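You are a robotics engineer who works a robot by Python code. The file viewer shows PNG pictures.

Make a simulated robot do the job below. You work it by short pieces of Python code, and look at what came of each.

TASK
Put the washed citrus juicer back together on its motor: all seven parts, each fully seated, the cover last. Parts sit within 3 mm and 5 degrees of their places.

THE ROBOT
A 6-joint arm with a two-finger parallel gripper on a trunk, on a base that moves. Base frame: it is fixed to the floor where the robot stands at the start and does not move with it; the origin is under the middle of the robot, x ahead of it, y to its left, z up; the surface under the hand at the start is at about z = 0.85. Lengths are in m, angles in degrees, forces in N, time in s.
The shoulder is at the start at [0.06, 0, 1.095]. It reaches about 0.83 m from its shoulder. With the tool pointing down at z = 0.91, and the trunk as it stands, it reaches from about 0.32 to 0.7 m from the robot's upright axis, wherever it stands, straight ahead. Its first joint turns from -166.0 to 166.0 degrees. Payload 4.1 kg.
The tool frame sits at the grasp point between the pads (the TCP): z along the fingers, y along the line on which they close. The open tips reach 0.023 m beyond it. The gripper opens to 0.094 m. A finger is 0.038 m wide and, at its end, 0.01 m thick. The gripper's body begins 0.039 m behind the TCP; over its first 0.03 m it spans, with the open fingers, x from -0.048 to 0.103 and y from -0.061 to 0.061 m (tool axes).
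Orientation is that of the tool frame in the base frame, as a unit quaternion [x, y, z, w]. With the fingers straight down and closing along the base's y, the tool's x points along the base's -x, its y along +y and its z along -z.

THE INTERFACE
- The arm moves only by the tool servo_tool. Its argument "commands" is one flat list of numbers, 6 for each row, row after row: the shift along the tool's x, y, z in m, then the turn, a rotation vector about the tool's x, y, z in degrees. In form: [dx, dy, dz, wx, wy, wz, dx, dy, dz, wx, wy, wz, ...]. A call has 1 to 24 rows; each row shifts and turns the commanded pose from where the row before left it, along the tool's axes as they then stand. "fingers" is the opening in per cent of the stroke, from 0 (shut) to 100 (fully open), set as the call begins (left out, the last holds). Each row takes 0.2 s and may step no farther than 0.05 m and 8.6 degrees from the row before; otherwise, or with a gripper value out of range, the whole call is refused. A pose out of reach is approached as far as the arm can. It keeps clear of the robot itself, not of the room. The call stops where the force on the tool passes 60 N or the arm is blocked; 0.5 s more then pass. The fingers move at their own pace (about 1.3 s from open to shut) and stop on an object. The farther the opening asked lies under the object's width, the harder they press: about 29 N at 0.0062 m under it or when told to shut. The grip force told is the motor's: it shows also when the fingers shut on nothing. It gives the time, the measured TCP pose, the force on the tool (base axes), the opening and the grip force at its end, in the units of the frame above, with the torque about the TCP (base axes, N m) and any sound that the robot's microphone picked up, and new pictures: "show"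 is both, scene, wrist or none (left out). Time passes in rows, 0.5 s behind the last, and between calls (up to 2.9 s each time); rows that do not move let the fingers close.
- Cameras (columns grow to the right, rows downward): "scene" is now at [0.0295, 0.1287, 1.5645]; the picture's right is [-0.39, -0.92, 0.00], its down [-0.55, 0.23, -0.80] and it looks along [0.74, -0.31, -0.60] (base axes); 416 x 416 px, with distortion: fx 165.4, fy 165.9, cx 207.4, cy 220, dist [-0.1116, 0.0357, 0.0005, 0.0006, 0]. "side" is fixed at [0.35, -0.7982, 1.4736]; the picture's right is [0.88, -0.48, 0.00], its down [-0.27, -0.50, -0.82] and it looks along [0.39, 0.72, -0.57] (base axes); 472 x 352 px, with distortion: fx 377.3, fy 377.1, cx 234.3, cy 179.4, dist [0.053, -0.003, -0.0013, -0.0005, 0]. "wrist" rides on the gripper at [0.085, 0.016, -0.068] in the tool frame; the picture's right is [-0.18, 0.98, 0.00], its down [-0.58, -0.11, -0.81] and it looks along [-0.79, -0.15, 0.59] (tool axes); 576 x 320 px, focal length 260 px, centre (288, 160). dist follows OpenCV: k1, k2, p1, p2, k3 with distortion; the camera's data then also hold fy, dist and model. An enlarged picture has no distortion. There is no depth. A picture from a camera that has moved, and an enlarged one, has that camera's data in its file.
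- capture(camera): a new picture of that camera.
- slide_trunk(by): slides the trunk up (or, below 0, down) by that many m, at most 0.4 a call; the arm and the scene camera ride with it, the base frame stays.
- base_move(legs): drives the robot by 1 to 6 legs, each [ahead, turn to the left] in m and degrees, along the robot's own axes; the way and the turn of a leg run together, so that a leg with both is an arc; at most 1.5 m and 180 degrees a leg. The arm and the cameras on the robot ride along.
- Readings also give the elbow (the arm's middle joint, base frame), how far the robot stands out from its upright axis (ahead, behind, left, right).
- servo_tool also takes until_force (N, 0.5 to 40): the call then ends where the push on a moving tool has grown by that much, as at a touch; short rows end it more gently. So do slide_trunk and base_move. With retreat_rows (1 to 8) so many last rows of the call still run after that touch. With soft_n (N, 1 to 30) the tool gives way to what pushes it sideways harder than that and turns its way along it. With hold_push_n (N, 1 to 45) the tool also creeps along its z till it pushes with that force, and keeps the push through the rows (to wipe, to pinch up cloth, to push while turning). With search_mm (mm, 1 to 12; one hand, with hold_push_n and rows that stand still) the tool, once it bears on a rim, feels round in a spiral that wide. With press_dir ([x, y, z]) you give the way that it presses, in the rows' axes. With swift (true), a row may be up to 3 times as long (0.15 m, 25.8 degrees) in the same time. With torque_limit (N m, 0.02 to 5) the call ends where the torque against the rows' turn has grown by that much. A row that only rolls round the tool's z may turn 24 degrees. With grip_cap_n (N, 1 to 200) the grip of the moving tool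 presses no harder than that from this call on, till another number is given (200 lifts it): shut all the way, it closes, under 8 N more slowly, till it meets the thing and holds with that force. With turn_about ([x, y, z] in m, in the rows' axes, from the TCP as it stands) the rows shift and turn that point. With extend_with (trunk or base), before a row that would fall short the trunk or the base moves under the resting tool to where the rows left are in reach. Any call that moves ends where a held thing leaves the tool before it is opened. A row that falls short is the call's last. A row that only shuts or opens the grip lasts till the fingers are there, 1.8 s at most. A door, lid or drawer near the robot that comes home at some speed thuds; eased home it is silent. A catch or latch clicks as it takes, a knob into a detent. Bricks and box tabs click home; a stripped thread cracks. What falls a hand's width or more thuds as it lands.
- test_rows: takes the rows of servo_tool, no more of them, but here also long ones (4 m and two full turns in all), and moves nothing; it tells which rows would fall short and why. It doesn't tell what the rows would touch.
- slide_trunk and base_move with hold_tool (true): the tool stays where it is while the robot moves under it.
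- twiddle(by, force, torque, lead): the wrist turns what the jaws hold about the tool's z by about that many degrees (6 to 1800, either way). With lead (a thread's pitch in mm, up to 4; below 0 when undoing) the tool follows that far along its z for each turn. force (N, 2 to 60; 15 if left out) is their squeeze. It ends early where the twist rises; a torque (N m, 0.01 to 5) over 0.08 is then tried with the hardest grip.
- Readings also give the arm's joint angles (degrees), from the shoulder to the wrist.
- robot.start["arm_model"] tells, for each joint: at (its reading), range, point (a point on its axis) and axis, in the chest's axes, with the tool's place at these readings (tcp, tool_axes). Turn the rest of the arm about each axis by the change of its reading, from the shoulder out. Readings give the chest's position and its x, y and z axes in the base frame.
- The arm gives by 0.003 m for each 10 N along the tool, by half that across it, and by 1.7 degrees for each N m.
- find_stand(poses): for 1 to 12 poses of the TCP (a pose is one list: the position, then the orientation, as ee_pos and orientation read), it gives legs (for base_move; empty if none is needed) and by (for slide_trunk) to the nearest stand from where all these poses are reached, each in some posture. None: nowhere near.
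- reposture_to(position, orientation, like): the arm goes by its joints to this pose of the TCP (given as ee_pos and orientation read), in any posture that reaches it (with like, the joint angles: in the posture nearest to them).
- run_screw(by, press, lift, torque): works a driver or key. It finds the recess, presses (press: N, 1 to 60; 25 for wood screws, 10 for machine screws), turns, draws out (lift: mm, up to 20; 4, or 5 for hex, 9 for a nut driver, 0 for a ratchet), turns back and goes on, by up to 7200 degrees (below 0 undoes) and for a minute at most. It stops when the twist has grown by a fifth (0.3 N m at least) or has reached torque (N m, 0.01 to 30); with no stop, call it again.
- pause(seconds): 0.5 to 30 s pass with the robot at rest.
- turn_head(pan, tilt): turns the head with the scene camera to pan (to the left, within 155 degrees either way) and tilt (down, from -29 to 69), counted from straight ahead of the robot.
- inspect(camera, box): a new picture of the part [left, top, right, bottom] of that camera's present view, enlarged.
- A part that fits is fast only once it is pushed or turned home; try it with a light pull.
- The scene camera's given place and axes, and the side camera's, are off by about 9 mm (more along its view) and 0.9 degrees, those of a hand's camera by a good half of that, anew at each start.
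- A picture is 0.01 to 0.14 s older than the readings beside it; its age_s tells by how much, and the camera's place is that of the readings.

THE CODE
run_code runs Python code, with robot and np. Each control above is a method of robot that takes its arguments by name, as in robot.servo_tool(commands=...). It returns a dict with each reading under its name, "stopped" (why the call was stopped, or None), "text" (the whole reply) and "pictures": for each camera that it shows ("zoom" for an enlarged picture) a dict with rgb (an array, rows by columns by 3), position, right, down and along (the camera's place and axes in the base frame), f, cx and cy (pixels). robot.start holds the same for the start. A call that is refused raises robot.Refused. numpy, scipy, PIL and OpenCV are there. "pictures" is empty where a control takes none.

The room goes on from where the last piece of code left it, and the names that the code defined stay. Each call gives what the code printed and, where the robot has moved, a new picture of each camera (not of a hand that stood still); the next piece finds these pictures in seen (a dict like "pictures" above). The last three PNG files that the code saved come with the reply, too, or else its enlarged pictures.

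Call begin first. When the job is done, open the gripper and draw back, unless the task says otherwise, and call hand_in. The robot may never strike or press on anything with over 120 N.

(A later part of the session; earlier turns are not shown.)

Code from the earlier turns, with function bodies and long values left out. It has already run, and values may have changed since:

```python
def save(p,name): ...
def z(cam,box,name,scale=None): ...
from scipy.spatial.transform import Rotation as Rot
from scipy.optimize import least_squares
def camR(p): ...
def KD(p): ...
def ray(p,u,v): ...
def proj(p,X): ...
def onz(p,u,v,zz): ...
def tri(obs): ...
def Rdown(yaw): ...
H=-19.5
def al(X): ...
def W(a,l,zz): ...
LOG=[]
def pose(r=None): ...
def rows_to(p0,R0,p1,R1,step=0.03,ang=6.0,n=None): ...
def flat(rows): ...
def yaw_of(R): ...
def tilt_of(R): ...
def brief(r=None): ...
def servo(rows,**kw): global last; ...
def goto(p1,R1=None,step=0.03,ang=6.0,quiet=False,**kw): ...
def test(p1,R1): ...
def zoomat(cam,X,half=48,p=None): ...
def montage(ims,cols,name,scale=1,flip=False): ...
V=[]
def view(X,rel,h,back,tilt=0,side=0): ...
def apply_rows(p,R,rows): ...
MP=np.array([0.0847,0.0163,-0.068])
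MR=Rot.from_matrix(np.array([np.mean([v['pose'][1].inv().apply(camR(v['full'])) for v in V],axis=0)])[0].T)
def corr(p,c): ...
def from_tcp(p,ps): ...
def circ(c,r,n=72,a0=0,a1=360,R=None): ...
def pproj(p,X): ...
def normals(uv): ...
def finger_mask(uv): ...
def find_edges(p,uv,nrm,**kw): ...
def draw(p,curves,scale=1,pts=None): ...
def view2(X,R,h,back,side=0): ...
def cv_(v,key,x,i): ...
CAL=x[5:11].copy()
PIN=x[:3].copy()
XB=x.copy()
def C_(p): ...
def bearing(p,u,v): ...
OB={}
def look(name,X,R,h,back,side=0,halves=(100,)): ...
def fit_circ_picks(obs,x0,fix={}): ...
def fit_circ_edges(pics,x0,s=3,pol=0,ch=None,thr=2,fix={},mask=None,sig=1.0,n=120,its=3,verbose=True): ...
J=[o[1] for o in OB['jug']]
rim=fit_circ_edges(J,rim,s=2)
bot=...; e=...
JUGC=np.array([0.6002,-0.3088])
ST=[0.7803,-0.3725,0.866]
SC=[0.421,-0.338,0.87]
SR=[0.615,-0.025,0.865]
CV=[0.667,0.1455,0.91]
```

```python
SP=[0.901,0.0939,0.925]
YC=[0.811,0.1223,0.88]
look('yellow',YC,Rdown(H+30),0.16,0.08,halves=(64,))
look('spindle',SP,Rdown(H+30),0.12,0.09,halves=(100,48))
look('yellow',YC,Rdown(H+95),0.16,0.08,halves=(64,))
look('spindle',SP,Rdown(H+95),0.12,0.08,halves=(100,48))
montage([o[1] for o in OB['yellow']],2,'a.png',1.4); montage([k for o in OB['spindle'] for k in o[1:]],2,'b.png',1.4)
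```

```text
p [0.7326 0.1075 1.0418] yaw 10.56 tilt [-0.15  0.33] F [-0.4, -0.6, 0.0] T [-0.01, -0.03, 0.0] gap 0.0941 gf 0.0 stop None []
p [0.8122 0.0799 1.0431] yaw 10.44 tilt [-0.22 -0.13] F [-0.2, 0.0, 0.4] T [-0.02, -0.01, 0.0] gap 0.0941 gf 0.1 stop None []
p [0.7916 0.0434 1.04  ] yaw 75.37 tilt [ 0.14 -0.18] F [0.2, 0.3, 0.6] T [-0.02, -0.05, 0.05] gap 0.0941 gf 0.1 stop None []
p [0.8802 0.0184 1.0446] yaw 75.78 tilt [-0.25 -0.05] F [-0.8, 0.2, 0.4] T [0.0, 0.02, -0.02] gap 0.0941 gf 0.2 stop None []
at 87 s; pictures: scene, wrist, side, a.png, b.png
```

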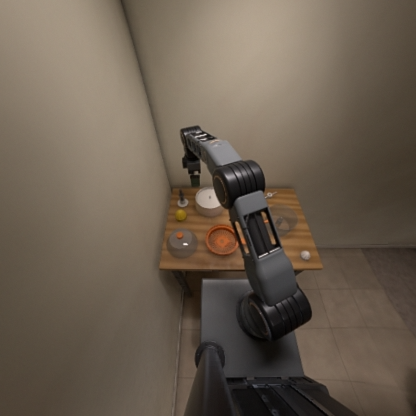

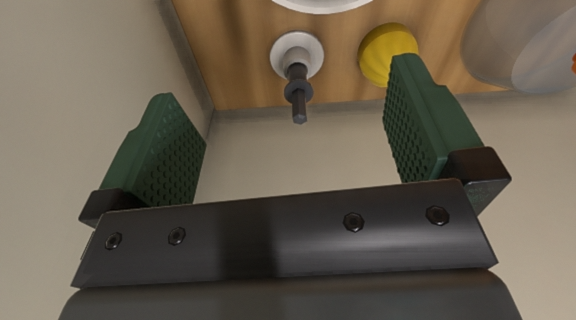

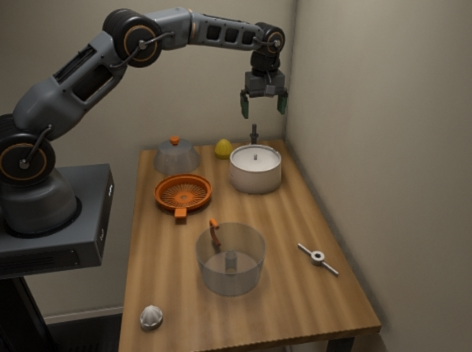

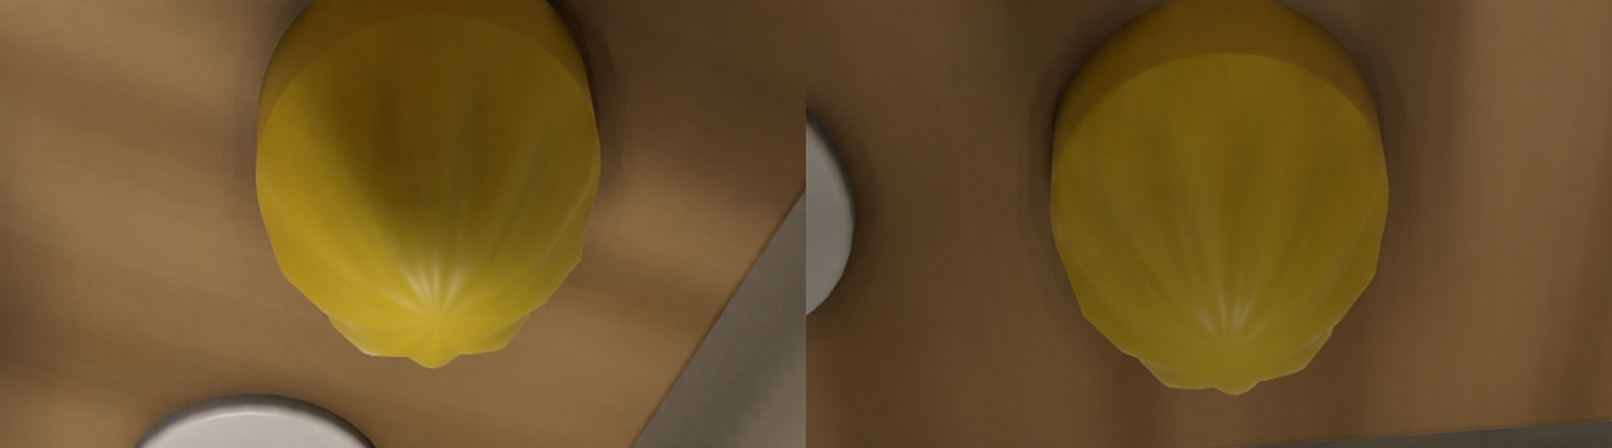

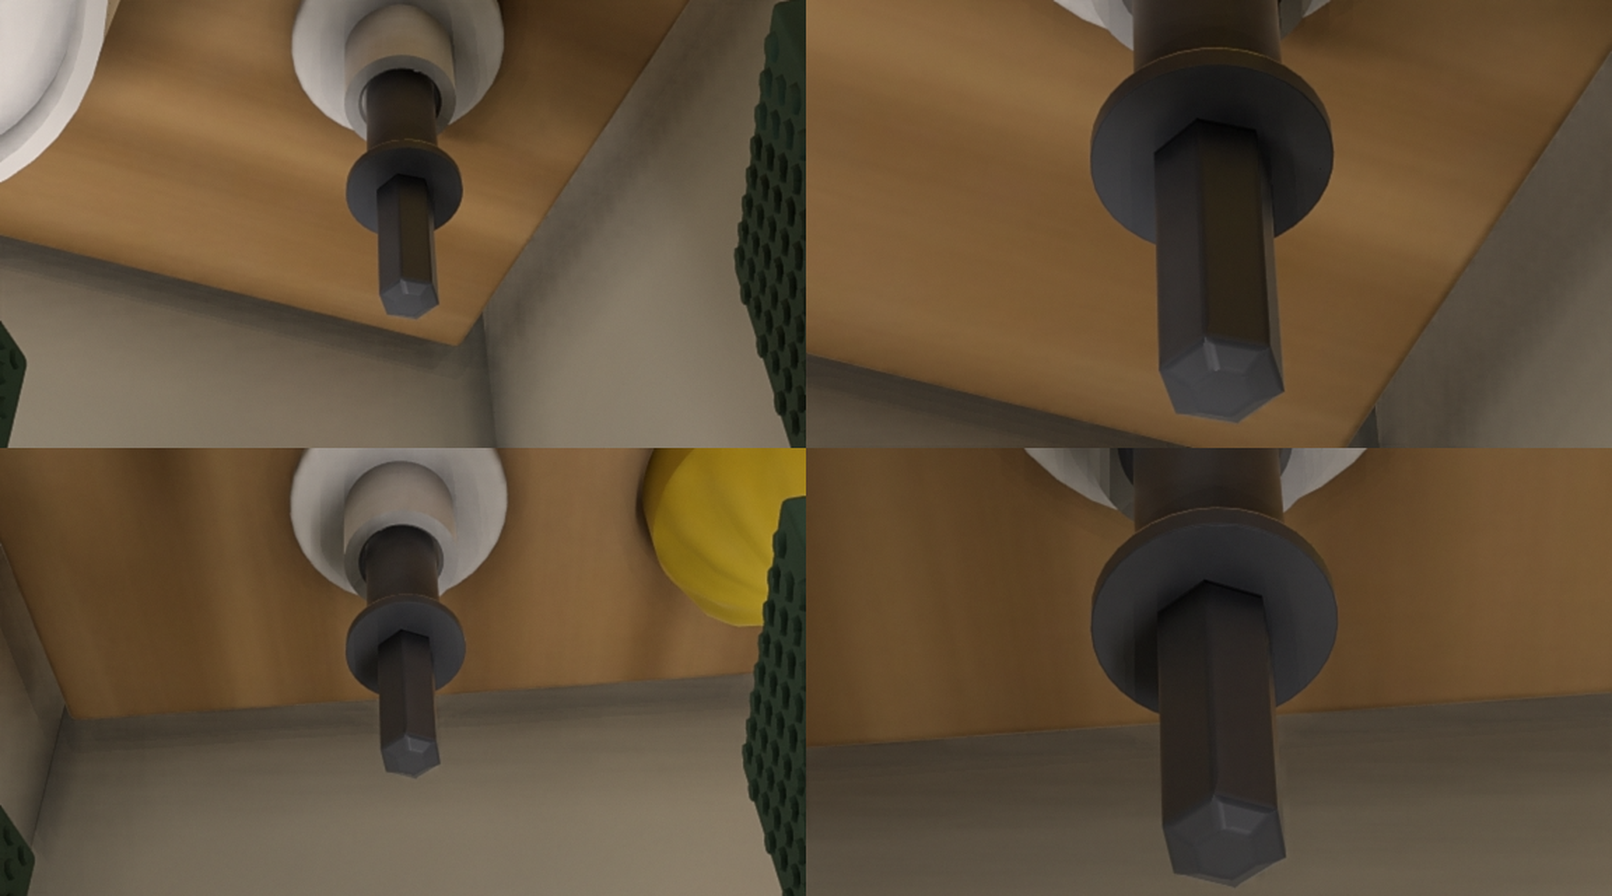

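```python
def sc(pts,ox=0,oy=0,k=1.4): return [((u-ox)/k,(v-oy)/k) for u,v in pts]
def hexfit(p,pts,zz):
    P=np.array([onz(p,*uv,zz) for uv in pts]); c=P.mean(0); d=P-c
    an=np.arctan2(d[:,1],d[:,0]); m=np.degrees(np.angle(np.mean(np.exp(6j*an))))/6%60
    print('hex c',np.round(c*1000,1),'R',np.round(np.linalg.norm(d,axis=1)*1000,1),'ang',np.round(np.degrees(an)%60,1),'mean %.1f'%m)
    return c,m
s0,s1=OB['spindle'][0][2],OB['spindle'][1][2]
h0=sc([(1205,335),(1269,344),(1284,391),(1237,422),(1176,412),(1159,368)],806,0)
h1=sc([(1216,794),(1277,811),(1286,857),(1235,887),(1173,871),(1163,825)],806,448)
X=tri([(s0,*np.mean(h0,0)),(s1,*np.mean(h1,0))]); print('hex top',X)
hexfit(s0,h0,X[0][2]);hexfit(s1,h1,X[0][2])
print('collar top',fit_circ_picks([(s0,sc([(1091,165),(1333,157),(1215,62),(1130,228),(1300,222)],806,0)),(s1,sc([(1092,622),(1337,617),(1215,522),(1130,695),(1305,688)],806,448))],[0.901,0.094,0.91,0.013]))
w0,w1=OB['spindle'][0][1],OB['spindle'][1][1]
print('stand top outer',fit_circ_picks([(w0,sc([(345,103),(456,100),(400,54),(355,132),(446,130)])),(w1,sc([(344,565),(456,560),(400,511),(355,595),(446,592)],0,448))],[0.901,0.094,0.87,0.013]))
print('stand base',fit_circ_picks([(w0,sc([(292,40),(504,35),(320,105),(475,105)])),(w1,sc([(291,500),(508,497),(320,570),(478,570)],0,448))],[0.901,0.094,0.854,0.03],fix={2:0.854}))
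# strainer
T=[o[1] for o in OB['str']]
hole=fit_circ_picks([(T[0],sc([(373,187),(421,185),(397,165),(397,209)])),(T[1],sc([(1204,192),(1252,191),(1228,170),(1228,214)],806)),(T[2],sc([(389,665),(435,664),(412,645),(412,685)],0,448))],[0.615,-0.025,0.853,0.009]); print('str hole',hole)
srim=fit_circ_picks([(T[0],sc([(185,205),(620,185),(395,381)])),(T[1],sc([(1019,200),(1447,185),(1230,384),(1230,7)],806)),(T[2],sc([(211,680),(624,660),(410,847),(420,499)],0,448))],[0.615,-0.025,0.875,0.075]); print('str rim',srim)
print('ledge inner',fit_circ_picks([(T[0],sc([(218,205),(585,190),(395,349)])),(T[1],sc([(1053,200),(1412,190),(1230,354)],806)),(T[2],sc([(243,680),(591,665),(410,818)],0,448))],[0.615,-0.025,0.868,0.065]))
print('ledge outer',fit_circ_picks([(T[0],sc([(196,205),(607,185),(395,364)])),(T[1],sc([(1030,200),(1435,185),(1230,368)],806)),(T[2],sc([(221,680),(613,660),(410,832)],0,448))],[0.615,-0.025,0.868,0.072]))
print('floor',fit_circ_picks([(T[0],sc([(229,175),(568,160),(398,316)])),(T[1],sc([(1062,185),(1396,165),(1230,320)],806)),(T[2],sc([(252,655),(576,640),(413,784)],0,448))],[0.615,-0.025,0.853,0.06]))
# cover
K=[o[1] for o in OB['cover']]
print('knob',tri([(K[0],429/1.4,300/1.4),(K[1],(1254-806)/1.4,262/1.4)]))
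print('cover top',fit_circ_picks([(K[0],sc([(289,235),(561,225),(425,127)])),(K[1],sc([(1103,200),(1399,185),(1262,65)],806))],[0.667,0.1455,0.92,0.045]))
print('cover base',fit_circ_picks([(K[0],sc([(239,160),(603,130),(300,25),(545,10)])),(K[1],sc([(1049,110),(1444,80),(1080,10),(1420,5)],806))],[0.667,0.1455,0.85,0.07],fix={2:0.852}))
# yellow
Y=[o[1] for o in OB['yellow']]
print('yellow tip',tri([(Y[0],435/1.4,326/1.4),(Y[1],(1232-806)/1.4,352/1.4)]))
print('yellow shoulder',fit_circ_picks([(Y[0],sc([(275,105),(340,35),(430,15),(540,45),(590,105)])),(Y[1],sc([(1062,148),(1120,80),(1220,53),(1320,78),(1375,135)],806))],[0.811,0.122,0.865,0.028]))
# small
Sm=[o[1] for o in OB['small']]
print('small tip',tri([(Sm[0],834-576,880-640),(Sm[1],851-576,1243-960)]))
print('small shoulder',fit_circ_picks([(Sm[0],sc([(706,750),(760,679),(835,659),(900,675),(955,730),(963,770)],576,640,1)),(Sm[1],sc([(723,1135),(765,1050),(853,1019),(940,1046),(980,1125)],576,960,1))],[0.421,-0.338,0.86,0.018]))
# stirrer
St=[o[1] for o in OB['stir']]
print('stir hub',fit_circ_picks([(St[0],sc([(809,174),(940,170),(874,117),(874,228)],576,0,1)),(St[1],sc([(804,483),(940,480),(872,422),(872,542)],576,320,1))],[0.78,-0.372,0.866,0.012]))
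hexfit(St[0],sc([(851,152),(884,144),(909,166),(899,195),(865,204),(840,182)],576,0,1),0.866)
hexfit(St[1],sc([(848,460),(883,451),(908,474),(898,506),(862,515),(837,492)],576,320,1),0.866)
```

```text
hex top (array([0.9003, 0.0951, 0.9507]), [0.0005, 0.0005])
hex c [899.7  94.8 950.7] R [7.  7.2 7.1 7.1 7.  7. ] ang [16.7 18.  14.8 16.1 17.  15.5] mean 16.4
hex c [900.7  95.7 950.7] R [6.9 6.9 7.  7.  7.  7.1] ang [15.  14.6 15.6 16.2 13.9 15. ] mean 15.0
collar top (array([0.9002, 0.0951, 0.9155, 0.0143]), array([ 0.3, -0.4,  0.6, -0.3, -0.3,  0.2, -0.4, -0.5,  0.4,  0.4]))
stand top outer (array([0.9007, 0.0951, 0.8798, 0.0149]), array([ 0.2, -0.5,  1. , -0.1, -0.5, -0.1, -0.7, -0.6,  0.8,  0.5]))
stand base (array([0.9003, 0.0953, 0.854 , 0.0299]), array([ 0.3, -0.8, -0.3, -0.3, -0.1, -0.4,  0.5,  1.2]))
str hole (array([ 0.6127, -0.0179,  0.8525,  0.0092]), array([ 1.1, -1.3,  0.2, -0. , -0.8,  0.8, -0.3,  0.7,  0.6, -0.8,  0.3, -0.4]))
str rim (array([ 0.6128, -0.0178,  0.8791,  0.0758]), array([ 1. , -0.9, -0.1, -0.8,  0.6,  0.9, -0.1,  0.2, -0.7, -0.5,  0.4]))
ledge inner (array([ 0.6127, -0.0173,  0.8714,  0.0652]), array([ 1.2, -0.5, -0.3, -0.8,  0.3,  1.2,  0.2, -0.4, -0.8]))
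ledge outer (array([ 0.6127, -0.0174,  0.8724,  0.0729]), array([ 1.1, -0.9, -0.3, -0.6,  0.4,  1. ,  0.5, -0.5, -0.5]))
floor (array([ 0.6126, -0.0178,  0.8522,  0.063 ]), array([ 1. , -0.9, -0.3, -0.6,  0.5,  1. ,  0.4, -0.6, -0.6]))
knob (array([0.6627, 0.1587, 0.9363]), [0.0007, 0.0007])
cover top (array([0.6631, 0.1588, 0.9097, 0.0492]), array([ 0.3, -0.4, -0.9,  0.4, -0.3,  0.9]))
cover base (array([0.6633, 0.1602, 0.852 , 0.0722]), array([ 0.8,  1.8, -2. , -0.2,  1.9,  0.9, -0.8, -2.2]))
yellow tip (array([0.8103, 0.1268, 0.9075]), [0.0001, 0.0001])
yellow shoulder (array([0.8113, 0.1277, 0.8681, 0.0289]), array([ 0.5,  1.2,  0.2,  0.1, -0.1,  0.1,  0.1, -0.8, -0.8, -0.4]))
small tip (array([ 0.4157, -0.3367,  0.8914]), [0.0011, 0.0011])
small shoulder (array([ 0.4157, -0.3374,  0.8663,  0.0199]), array([-0.2,  0.6,  0.9,  0.9,  0.7,  0.2, -0.8, -1.3, -1.1, -0.4,  0.3]))
stir hub (array([ 0.7819, -0.3712,  0.8702,  0.0139]), array([-0.1,  0. ,  0.1, -0.1, -0.1, -0. , -0. ,  0.2]))
hex c [ 784.2 -372.7  866. ] R [7.7 7.7 7.6 7.8 8.  7.7] ang [2.9 7.3 5.6 5.5 6.6 4.6] mean 5.4
hex c [ 781.8 -373.8  866. ] R [7.5 7.7 7.5 7.8 7.9 7.7] ang [3.2 5.8 6.9 5.1 4.9 5.2] mean 5.2
at 87 s; pictures: none, as the robot has not moved
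```

```python
pz=corr(corr(V[7]['zoom'],CAL),XB[11+42:17+42])
montage([draw(pz,[circ([PIN[0],PIN[1],0.9259],0.0705,180),circ([PIN[0],PIN[1],0.9259],0.066,180),circ([PIN[0],PIN[1],0.918],0.066,180)],2)],1,'a.png')
J2=[o[2] for o in OB['jug']]
for p,pts in [(J2[0],[(268,251),(100,205),(450,205)]),(J2[1],[(270,279),(100,232),(450,232)]),(J2[2],[(270,262),(100,215),(450,215)])]:
    print([np.linalg.norm(onz(p,*uv,0.85)[:2]-JUGC).round(4) for uv in pts])
print('tube',fit_circ_picks([(J2[0],[(202,183),(336,182),(269,127),(269,239)]),(J2[1],[(209,210),(343,208),(276,154),(276,267)]),(J2[2],[(208,184),(343,180),(275,123),(275,240)])],[0.6,-0.309,0.903,0.013]))
print('tube in',fit_circ_picks([(J2[0],[(217,183),(321,182),(269,139),(269,225)]),(J2[1],[(224,210),(328,208),(276,166),(276,253)]),(J2[2],[(223,184),(328,180),(275,135),(275,226)])],[0.6,-0.309,0.903,0.01]))
X=tri([(J[1],274,56),(J[2],388,244)]); print('upper attach',X,np.degrees(np.arctan2(*(X[0][:2]-JUGC)[::-1])))
X=tri([(J[0],487,82),(J[2],424,252)]); print('outer corner',X,np.degrees(np.arctan2(*(X[0][:2]-JUGC)[::-1])))
for a,b in [((224,378),(931,190)),((275,403),(934,123))]:
    print('tab',tri([(T[0],*sc([a])[0]),(T[1],*sc([b],806)[0])]))
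z("side",[150,170,230,230],'b.png',2)
```

```text
[np.float64(0.062), np.float64(0.0612), np.float64(0.0668)]
[np.float64(0.0633), np.float64(0.0624), np.float64(0.0671)]
[np.float64(0.0657), np.float64(0.0643), np.float64(0.0695)]
tube (array([ 0.6005, -0.3084,  0.9057,  0.0134]), array([ 0.2, -0.4,  1.6, -1.5,  0. , -0.5, -0.1,  0.4,  1. , -1.3, -1.2,  1.6]))
tube in (array([ 0.6005, -0.3084,  0.9052,  0.0104]), array([ 0.3, -0.3,  1.4, -1.6,  0.1, -0.4, -0.3,  0.3,  1.1, -1.1, -1.2,  1.6]))
upper attach (array([ 0.6067, -0.2356,  0.9196]), [0.0008, 0.0008]) 84.94098004967897
outer corner (array([ 0.6099, -0.2004,  0.9022]), [0.0027, 0.0027]) 84.89080053696557
tab (array([ 0.5594, -0.1006,  0.8941]), [0.0107, 0.0107])
tab (array([ 0.5695, -0.1165,  0.8683]), [0.0096, 0.0096])
at 87 s; pictures: a.png, b.png
```

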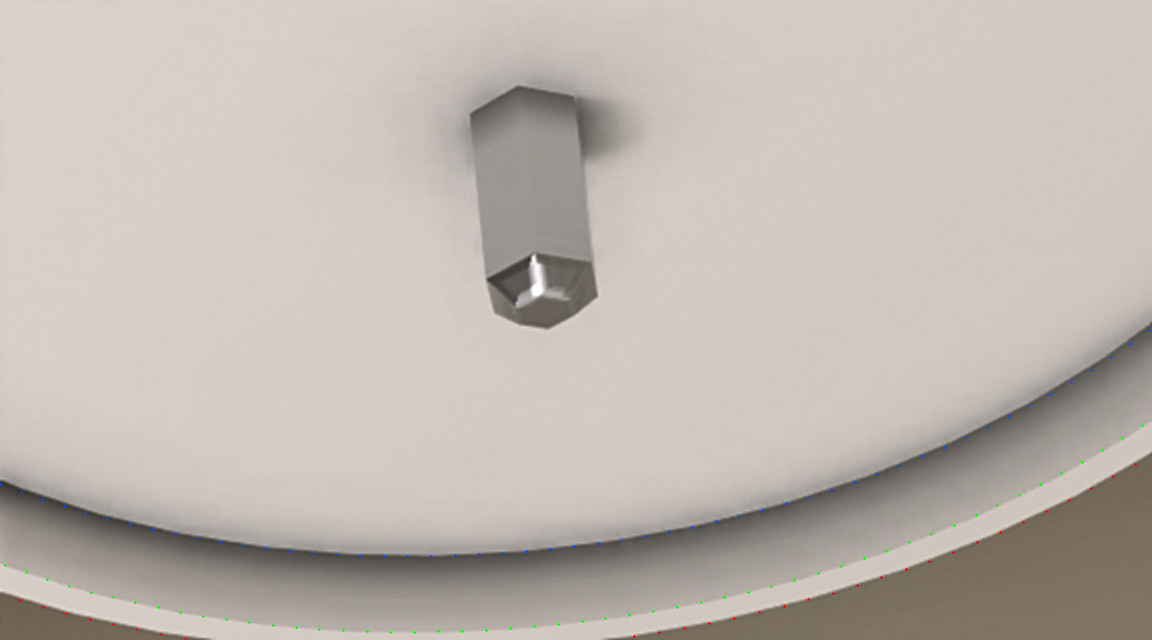

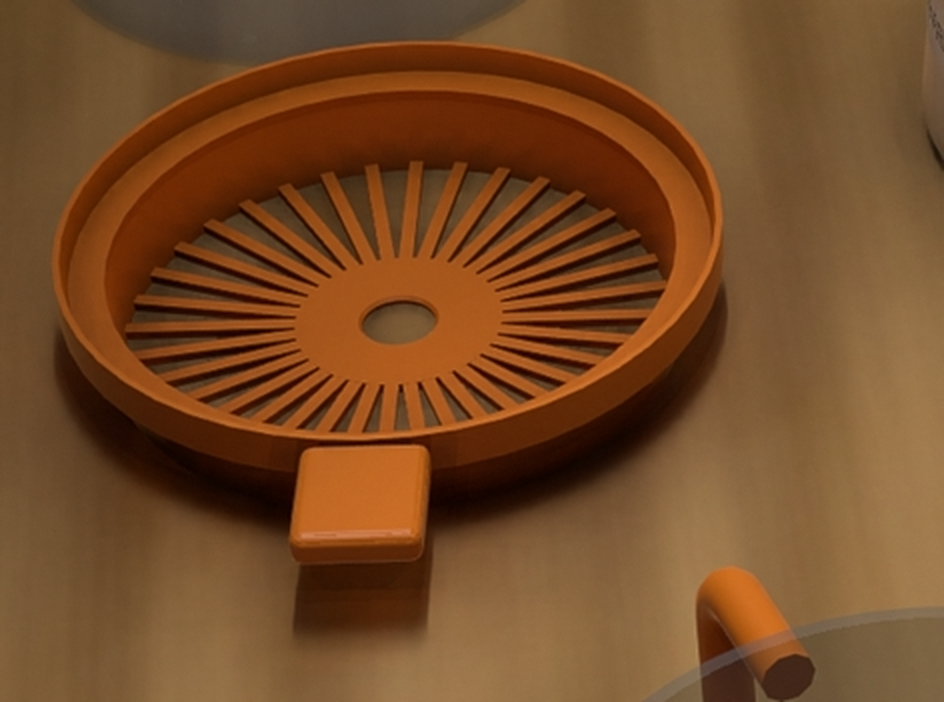

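```python
def toolcam(p):
    q=dict(p); q['position']=MP+CAL[:3]; M=(MR*Rot.from_rotvec(CAL[3:])).as_matrix().T
    q['right'],q['down'],q['along']=M; return q
def campose(p):  # TCP pose implied by an uncorrected wrist picture
    R=Rot.from_matrix(camR(p).T)*MR.inv(); return np.array(p['position'])-R.apply(MP),R
def meas():
    f=robot.capture(camera='wrist')['pictures']['wrist']; p1,R1=campose(f); p2,R2=pose()
    return 0.65*p1+0.35*p2, R1*Rot.from_rotvec(0.35*(R1.inv()*R2).as_rotvec()), f
def fine(p,R,n=2,tol=0.0005,**kw):
    for i in range(n):
        pm,Rm,f=meas(); e=np.array(p)-pm; ea=np.degrees((Rm.inv()*R).as_rotvec())
        if np.linalg.norm(e)<tol and np.linalg.norm(ea)<0.25: break
        servo(rows_to(pm,Rm,np.array(p),R)+[[0]*6],**kw)
    pm,Rm,f=meas(); print('fine err mm',np.round((pm-np.array(p))*1000,1),'deg',np.round(np.degrees((Rm*R.inv()).as_rotvec()),2))
    return f
def grip(pct,rows=1,**kw):
    servo([[0]*6]*rows,fingers=pct,**kw); brief()
goto([0.78,-0.05,1.08],Rdown(H+40),quiet=True)
RJ=Rdown(-89.5)
goto([*JUGC,1.03],RJ,fingers=55)
goto([*JUGC,0.965],RJ)
f=fine([*JUGC,0.965],RJ)
f=C_(f)
zz=C_(zoomat('wrist',[*JUGC,0.905],48,f))
montage([draw(f,[circ([*JUGC,0.9298],0.0726),circ([*JUGC,0.905],0.0134,24)],1),draw(zz,[circ([*JUGC,0.905],0.0134,36),circ([*JUGC,0.905],0.0104,36)],1)],2,'a.png',1.4)
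```

```text
p [ 0.6004 -0.3109  1.0324] yaw -89.68 tilt [-0.16 -0.  ] F [-0.8, -0.8, -0.5] T [-0.02, 0.01, -0.01] gap 0.0522 gf 0.0 stop None []
p [ 0.5984 -0.3103  0.9652] yaw -89.68 tilt [-0.4  -0.08] F [0.7, -0.2, 0.6] T [-0.01, 0.0, 0.0] gap 0.0522 gf 0.1 stop None []
fine err mm [-1.2  0.3  0.7] deg [ 0.19 -0.39  0.4 ]
at 96 s; pictures: scene, wrist, side, a.png
```

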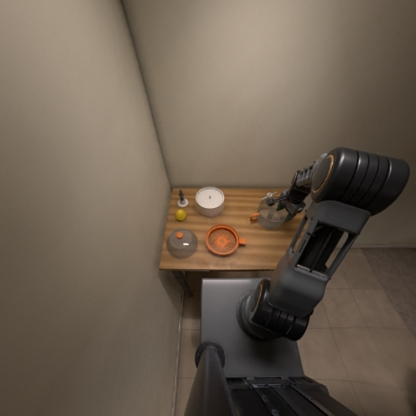

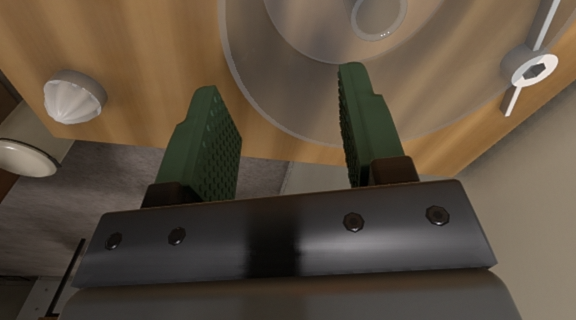

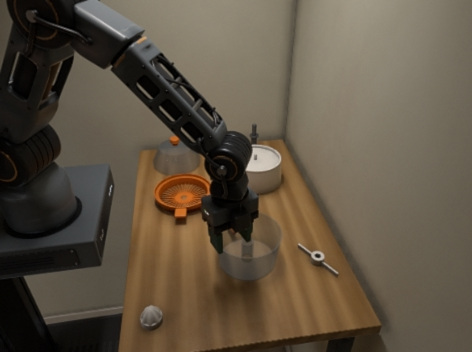

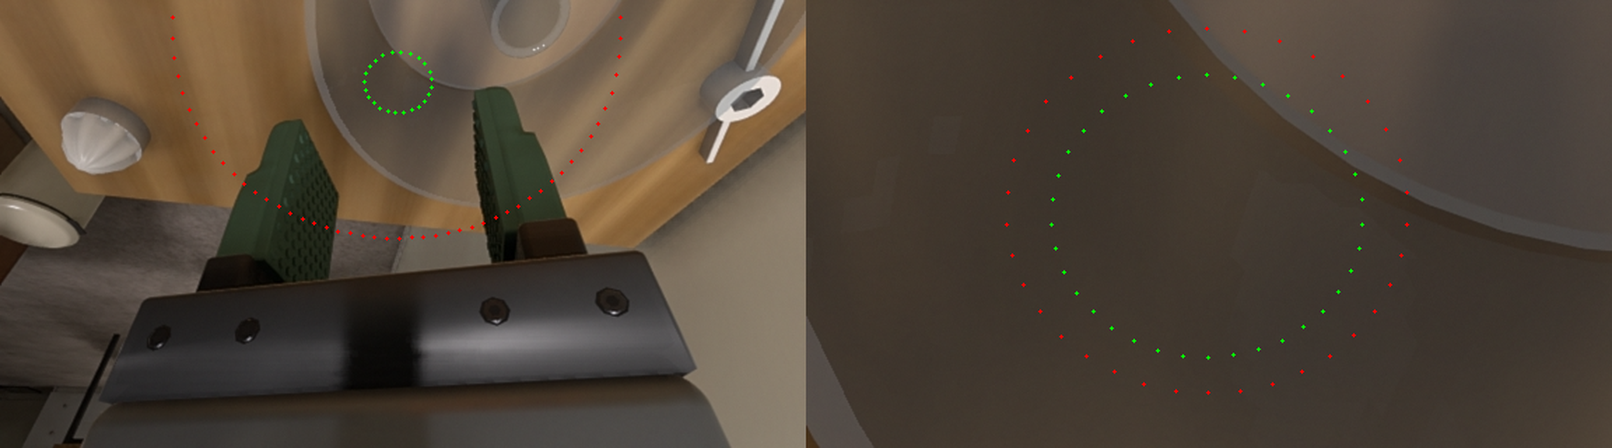

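```python
for rows,kw,rr in LOG[-7:]:
    print(len(rows),kw,np.round(np.sum(rows,0),4),rr['clock'],rr['ee_pos'],rr['ft_force'],rr['stopped'],rr['robot x, y, heading'],rr['trunk travel left (down, up)'])
    print('   ',[l for l in rr['text'].split('\n') if l.split(':')[0] not in rr or l.split(':')[0] not in ('clock','ee_pos','orientation','ft_force','torque','finger_gap','gripper_force','joint angles','elbow','trunk travel left (down, up)','robot x, y, heading','stands out','chest position','chest axes','head pan, tilt')])
z("side",[170,170,330,300],'a.png',2)
z("scene",[225,175,325,275],'b.png',2)
print(onz(f,379,13,0.905))
```

```text
4 {} [ 0.0036 -0.0931 -0.0051 -0.0906 -0.0702 -0.2929] 86.5 [0.8802, 0.0184, 1.0446] [-0.8, 0.2, 0.4] None [0.2284, 0.0041, -19.5] [-0.525, 0.065]
    ["joints allow a turn about the tool's z of: [240.0, -100.0]"]
2 {} [0 0 0 0 0 0] 86.9 [0.8803, 0.0185, 1.0444] [-0.1, 0.9, -0.3] None [0.2284, 0.0041, -19.5] [-0.525, 0.065]
    ['mean force: [-0.16, -0.32, -0.26]', "joints allow a turn about the tool's z of: [240.0, -100.0]"]
10 {} [ 0.112   0.0334 -0.0355 -0.096  -0.1384 55.3705] 89.3 [0.7795, -0.0514, 1.0785] [0.3, -0.5, 0.2] None [0.2284, 0.0041, -19.5] [-0.525, 0.065]
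    ["joints allow a turn about the tool's z of: [190.0, -140.0]"]
19 {'fingers': 55} [  0.0148  -0.2677   0.0473   0.4751  -0.0929 109.781 ] 93.6 [0.6004, -0.3109, 1.0324] [-0.8, -0.8, -0.5] None [0.2284, 0.0041, -19.5] [-0.525, 0.065]
    ["joints allow a turn about the tool's z of: [120.0, -220.0]"]
3 {} [ 0.0021 -0.0001  0.0674 -0.1621 -0.0007 -0.1758] 94.6 [0.5984, -0.3103, 0.9652] [0.7, -0.2, 0.6] None [0.2284, 0.0041, -19.5] [-0.525, 0.065]
    ["joints allow a turn about the tool's z of: [120.0, -220.0]"]
2 {} [-0.0002  0.0015  0.0012 -0.3179  0.1328 -0.1031] 95.1 [0.6005, -0.3091, 0.964] [-0.2, -0.2, 0.6] None [0.2284, 0.0041, -19.5] [-0.525, 0.065]
    ["joints allow a turn about the tool's z of: [120.0, -220.0]"]
2 {} [-0.0008 -0.0006 -0.0012 -0.3289  0.0402 -0.0465] 95.6 [0.5993, -0.3083, 0.9654] [0.1, -0.4, 0.6] None [0.2284, 0.0041, -19.5] [-0.525, 0.065]
    ["joints allow a turn about the tool's z of: [120.0, -210.0]"]
[ 0.6498 -0.2917  0.905 ]
at 96 s; pictures: a.png, b.png
```

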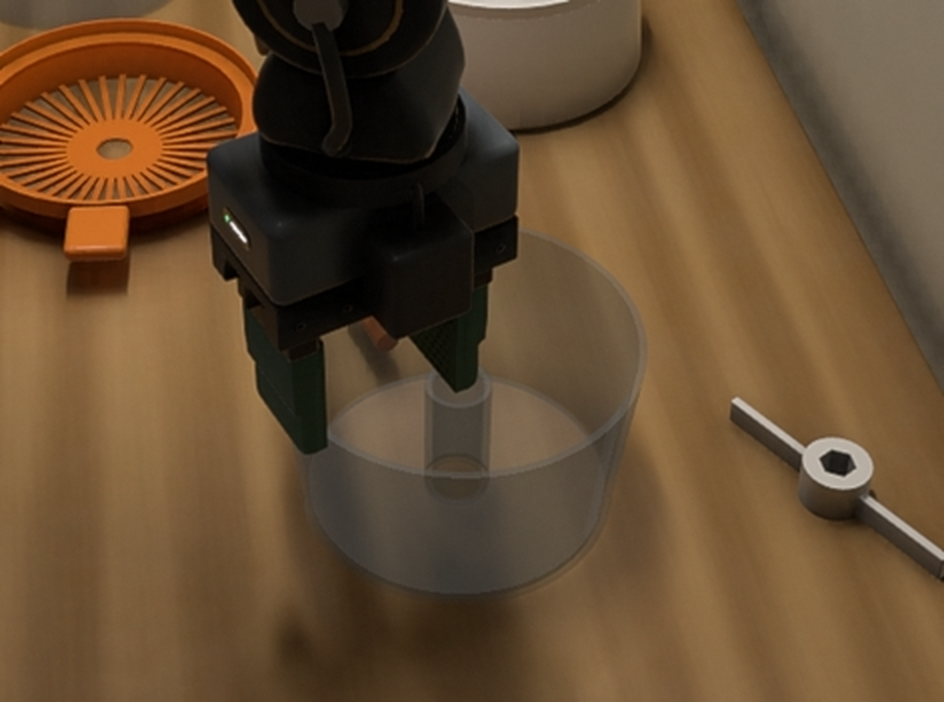

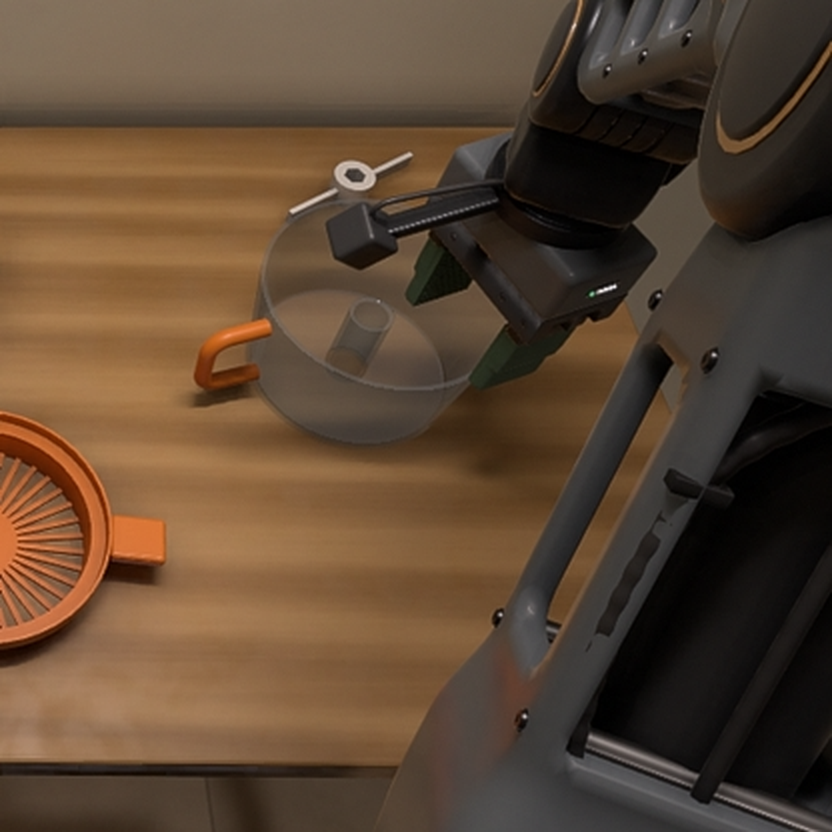

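```python
JUGC=np.array([0.6498,-0.2917])
goto([0.600,-0.309,1.0],RJ,quiet=True)
goto([*JUGC,0.965]+RJ.apply([0.02,0,-0.03]),RJ)
servo([[0]*6]*2)
f=C_(robot.capture(camera='wrist')['pictures']['wrist'])
zz=C_(zoomat('wrist',[*JUGC,0.905],48,f))
montage([draw(f,[circ([*JUGC,0.9298],0.0726),circ([*JUGC,0.905],0.0134,24)],1),draw(zz,[circ([*JUGC,0.905],0.0134,36),circ([*JUGC,0.905],0.0104,36)],1)],2,'a.png',1.4)
```

```text
p [ 0.6487 -0.2726  0.9968] yaw -89.59 tilt [-0.24 -0.08] F [0.2, 0.6, 0.2] T [-0.01, -0.01, 0.02] gap 0.0522 gf 0.1 stop None []
at 98 s; pictures: scene, wrist, side, a.png
```

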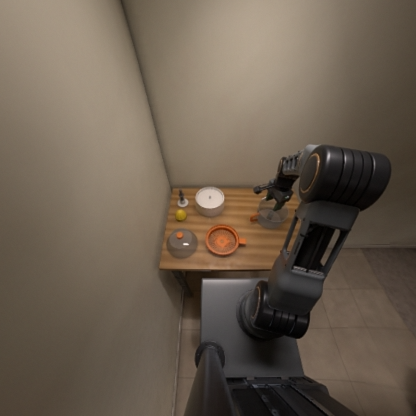

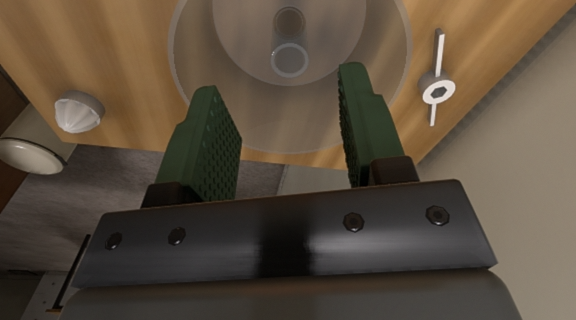

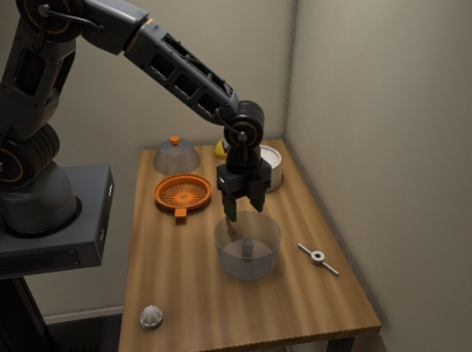

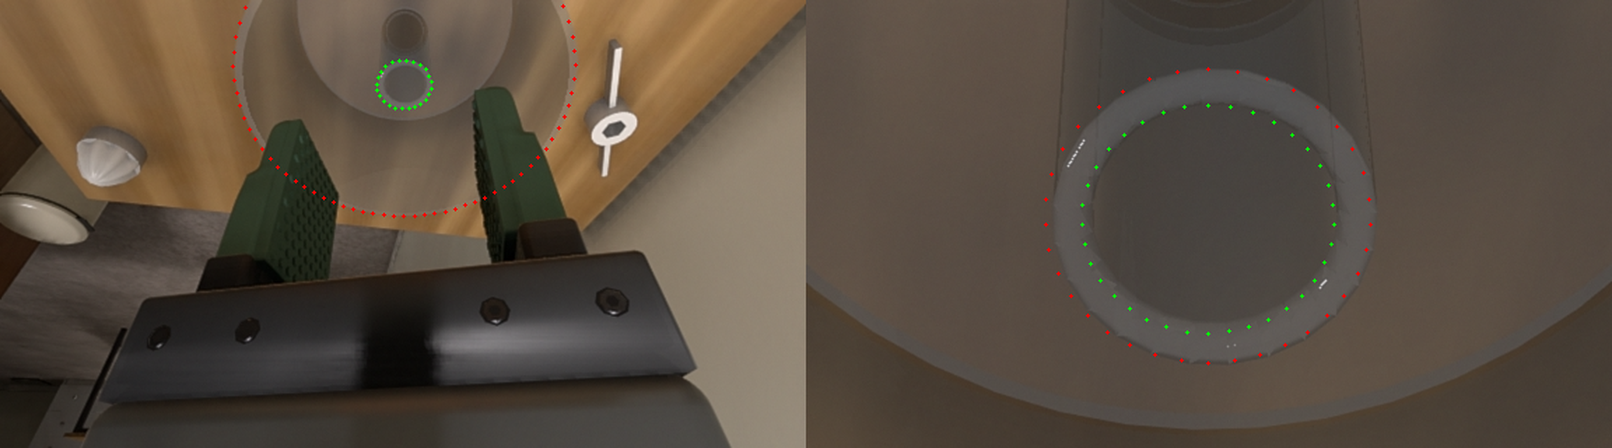

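```python
JUGC=np.array([0.6503,-0.2917])
goto([*JUGC,0.96],RJ)
f=C_(robot.capture(camera='wrist')['pictures']['wrist'])
c=fit_circ_edges([f],[*JUGC,0.9298,0.0726],s=3,fix={2:0.9298,3:0.0726},mask=lambda k,p,C,uv:(uv[:,1]<175)&~((uv[:,0]>150)&(uv[:,0]<245)&(uv[:,1]>80))&~((uv[:,0]>335)&(uv[:,0]<420)&(uv[:,1]>55)))
if np.linalg.norm(c[:2]-JUGC)<0.003:
    goto([*JUGC,0.902],RJ,step=0.015,until_force=6)
f=robot.capture(camera='wrist')['pictures']['wrist']; ft=toolcam(f)
zz=toolcam(zoomat('wrist',[*JUGC,0.905],70,C_(f)))
montage([draw(ft,[circ([0,0,-0.028],0.0726),circ([0,0,-0.003],0.0134,24)],1),draw(zz,[circ([0,0,-0.003],0.0134,36),circ([0,0,-0.003],0.0104,36)],1)],2,'a.png',1.4)
```

```text
p [ 0.6527 -0.2918  0.9592] yaw -89.68 tilt [-0.08  0.4 ] F [-0.2, -0.1, -0.4] T [-0.01, -0.02, -0.01] gap 0.0522 gf 0.1 stop None []
circle [ 650.2 -292.2  929.8   72.6] n 32 mad px 0.11
p [ 0.651  -0.2932  0.9022] yaw -89.35 tilt [-0.08  0.08] F [0.4, -0.6, -0.2] T [0.01, 0.0, -0.01] gap 0.0522 gf 0.1 stop None []
at 101 s; pictures: scene, wrist, side, a.png
```

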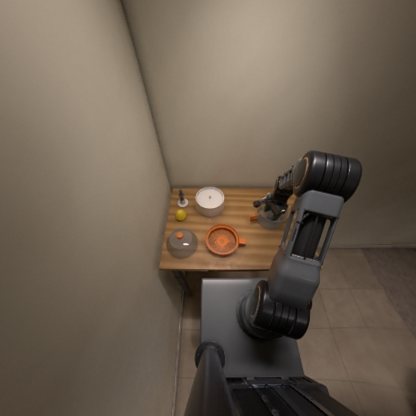

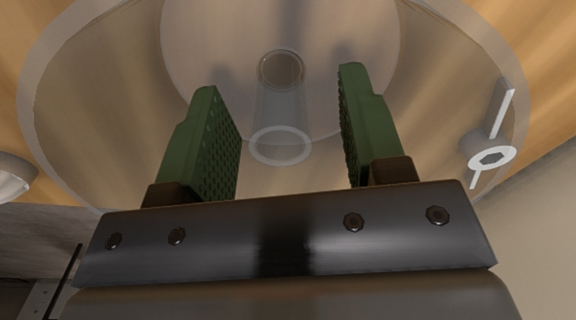

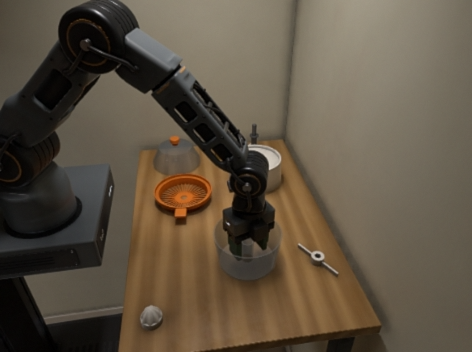

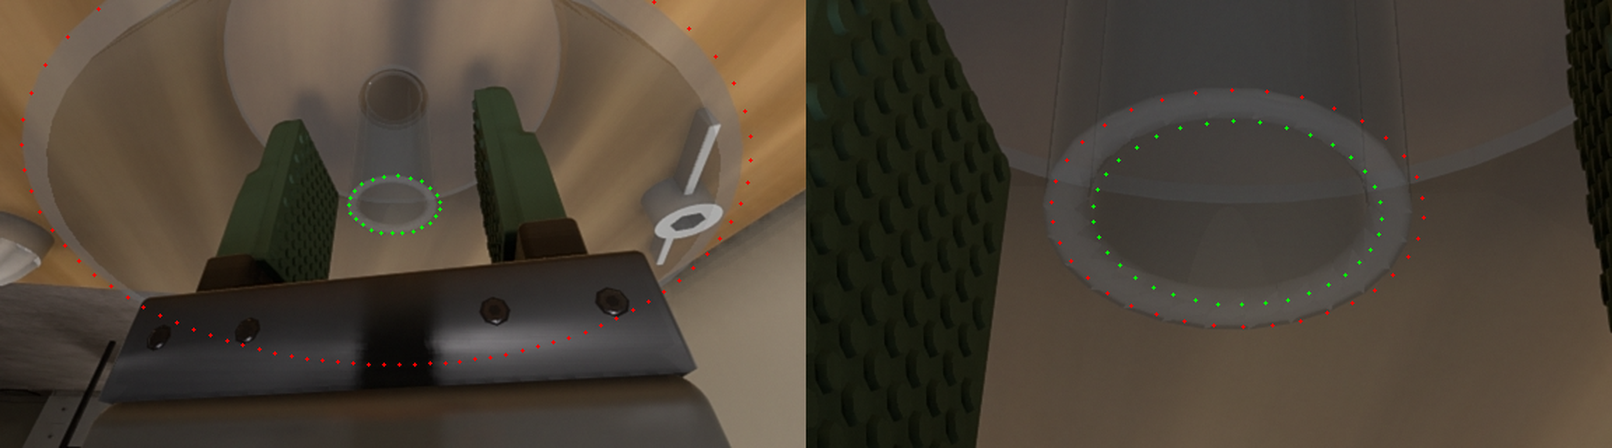

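```python
grip(0,rows=1,grip_cap_n=22)
r=robot.pause(seconds=0.6); last=r; print(r['mean force'] if 'mean force' in r else r['text'])
def jugtool():
    f=robot.capture(camera='wrist')['pictures']['wrist']; ft=toolcam(f)
    z1=toolcam(robot.inspect(camera='wrist',box=[200,20,360,180])['pictures']['zoom'])
    return ft,z1
fa,za=jugtool()
p,R=pose()
goto(p+[0,0,0.03],R,step=0.01)
servo([[0]*6]*3); print(last['mean force'],last['torque'])
fb,zb=jugtool()
print(za['rgb'].shape)
cur=[circ([0,0,-0.003],0.013,36),circ([0,0,-0.003],0.010,36),circ([0,0,0.052],0.010,36),circ([0,0,0.052],0.064,120)]
montage([draw(za,cur,1.5),draw(zb,cur,1.5)],2,'a.png')
```

```text
p [ 0.6509 -0.2932  0.902 ] yaw -89.19 tilt [-0.08  0.08] F [0.0, 0.3, 0.9] T [0.09, -0.1, 0.03] gap 0.0278 gf 20.5 stop None []
[-0.25, -0.26, 0.76]
p [ 0.6508 -0.2918  0.9308] yaw -89.35 tilt [-0.08  0.08] F [-0.8, 0.4, -1.8] T [0.0, 0.0, 0.01] gap 0.0278 gf 20.8 stop None []
[-0.19, 0.14, -1.58] [0.01, 0.0, -0.01]
(320, 576, 3)
at 105 s; pictures: scene, wrist, side, a.png
```

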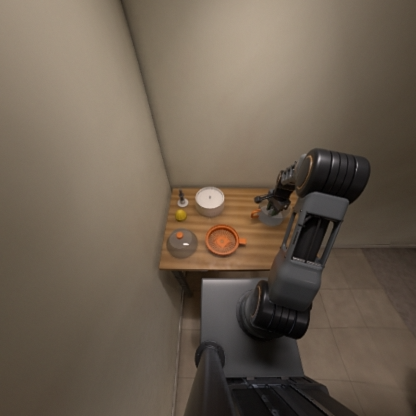

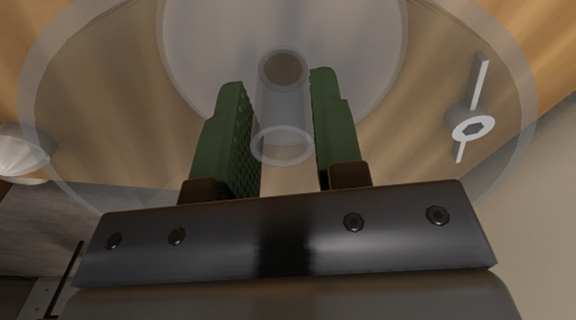

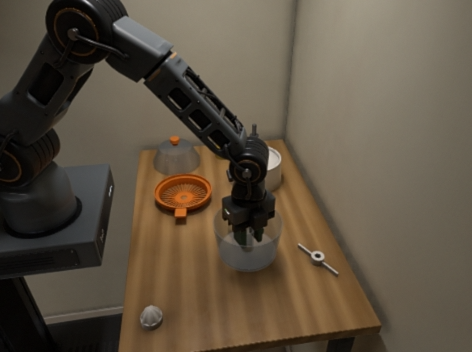

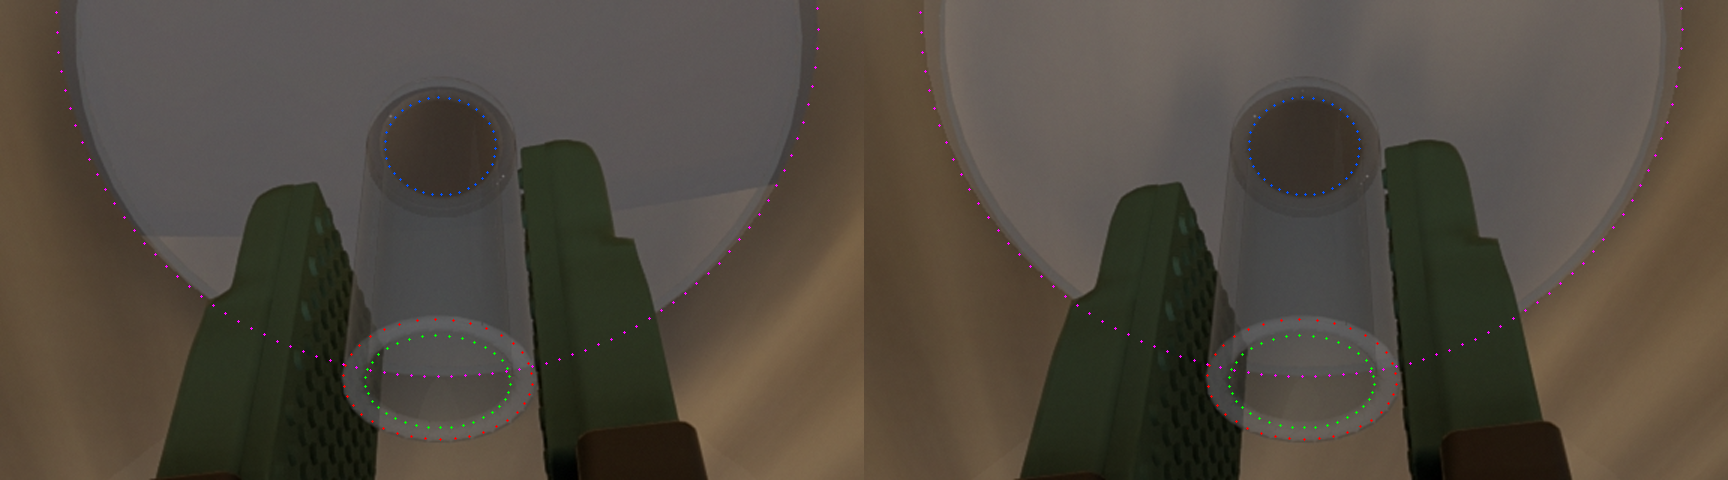

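```python
M=PIN[:2].copy()
goto([*JUGC,1.04],RJ,step=0.02,quiet=True)
RM=Rdown(75.5)
goto([*M,1.04],RM,step=0.02,ang=6)
goto([*M,1.0],RM,step=0.015)
f=robot.capture(camera='wrist')['pictures']['wrist']; fw=C_(f)
z1=robot.inspect(camera='wrist',box=[150,0,420,150])['pictures']['zoom']
cur=[circ([*M,0.9259],0.0705,120),circ([*M,0.9259],0.066,120),circ([*M,0.9343],0.002,8)]
montage([draw(C_(z1),cur,2)],1,'a.png')
z("side",[210,100,310,200],'b.png',2)
```

```text
p [ 0.8273 -0.0358  1.04  ] yaw 75.46 tilt [ 0.12 -0.34] F [0.3, 0.4, -2.2] T [0.02, 0.03, 0.04] gap 0.0278 gf 20.5 stop None []
p [ 0.821  -0.0337  0.999 ] yaw 75.62 tilt [0.2 0.3] F [-0.1, 0.3, -1.7] T [0.01, -0.02, 0.01] gap 0.0278 gf 20.4 stop None []
at 115 s; pictures: scene, wrist, side, a.png, b.png
```

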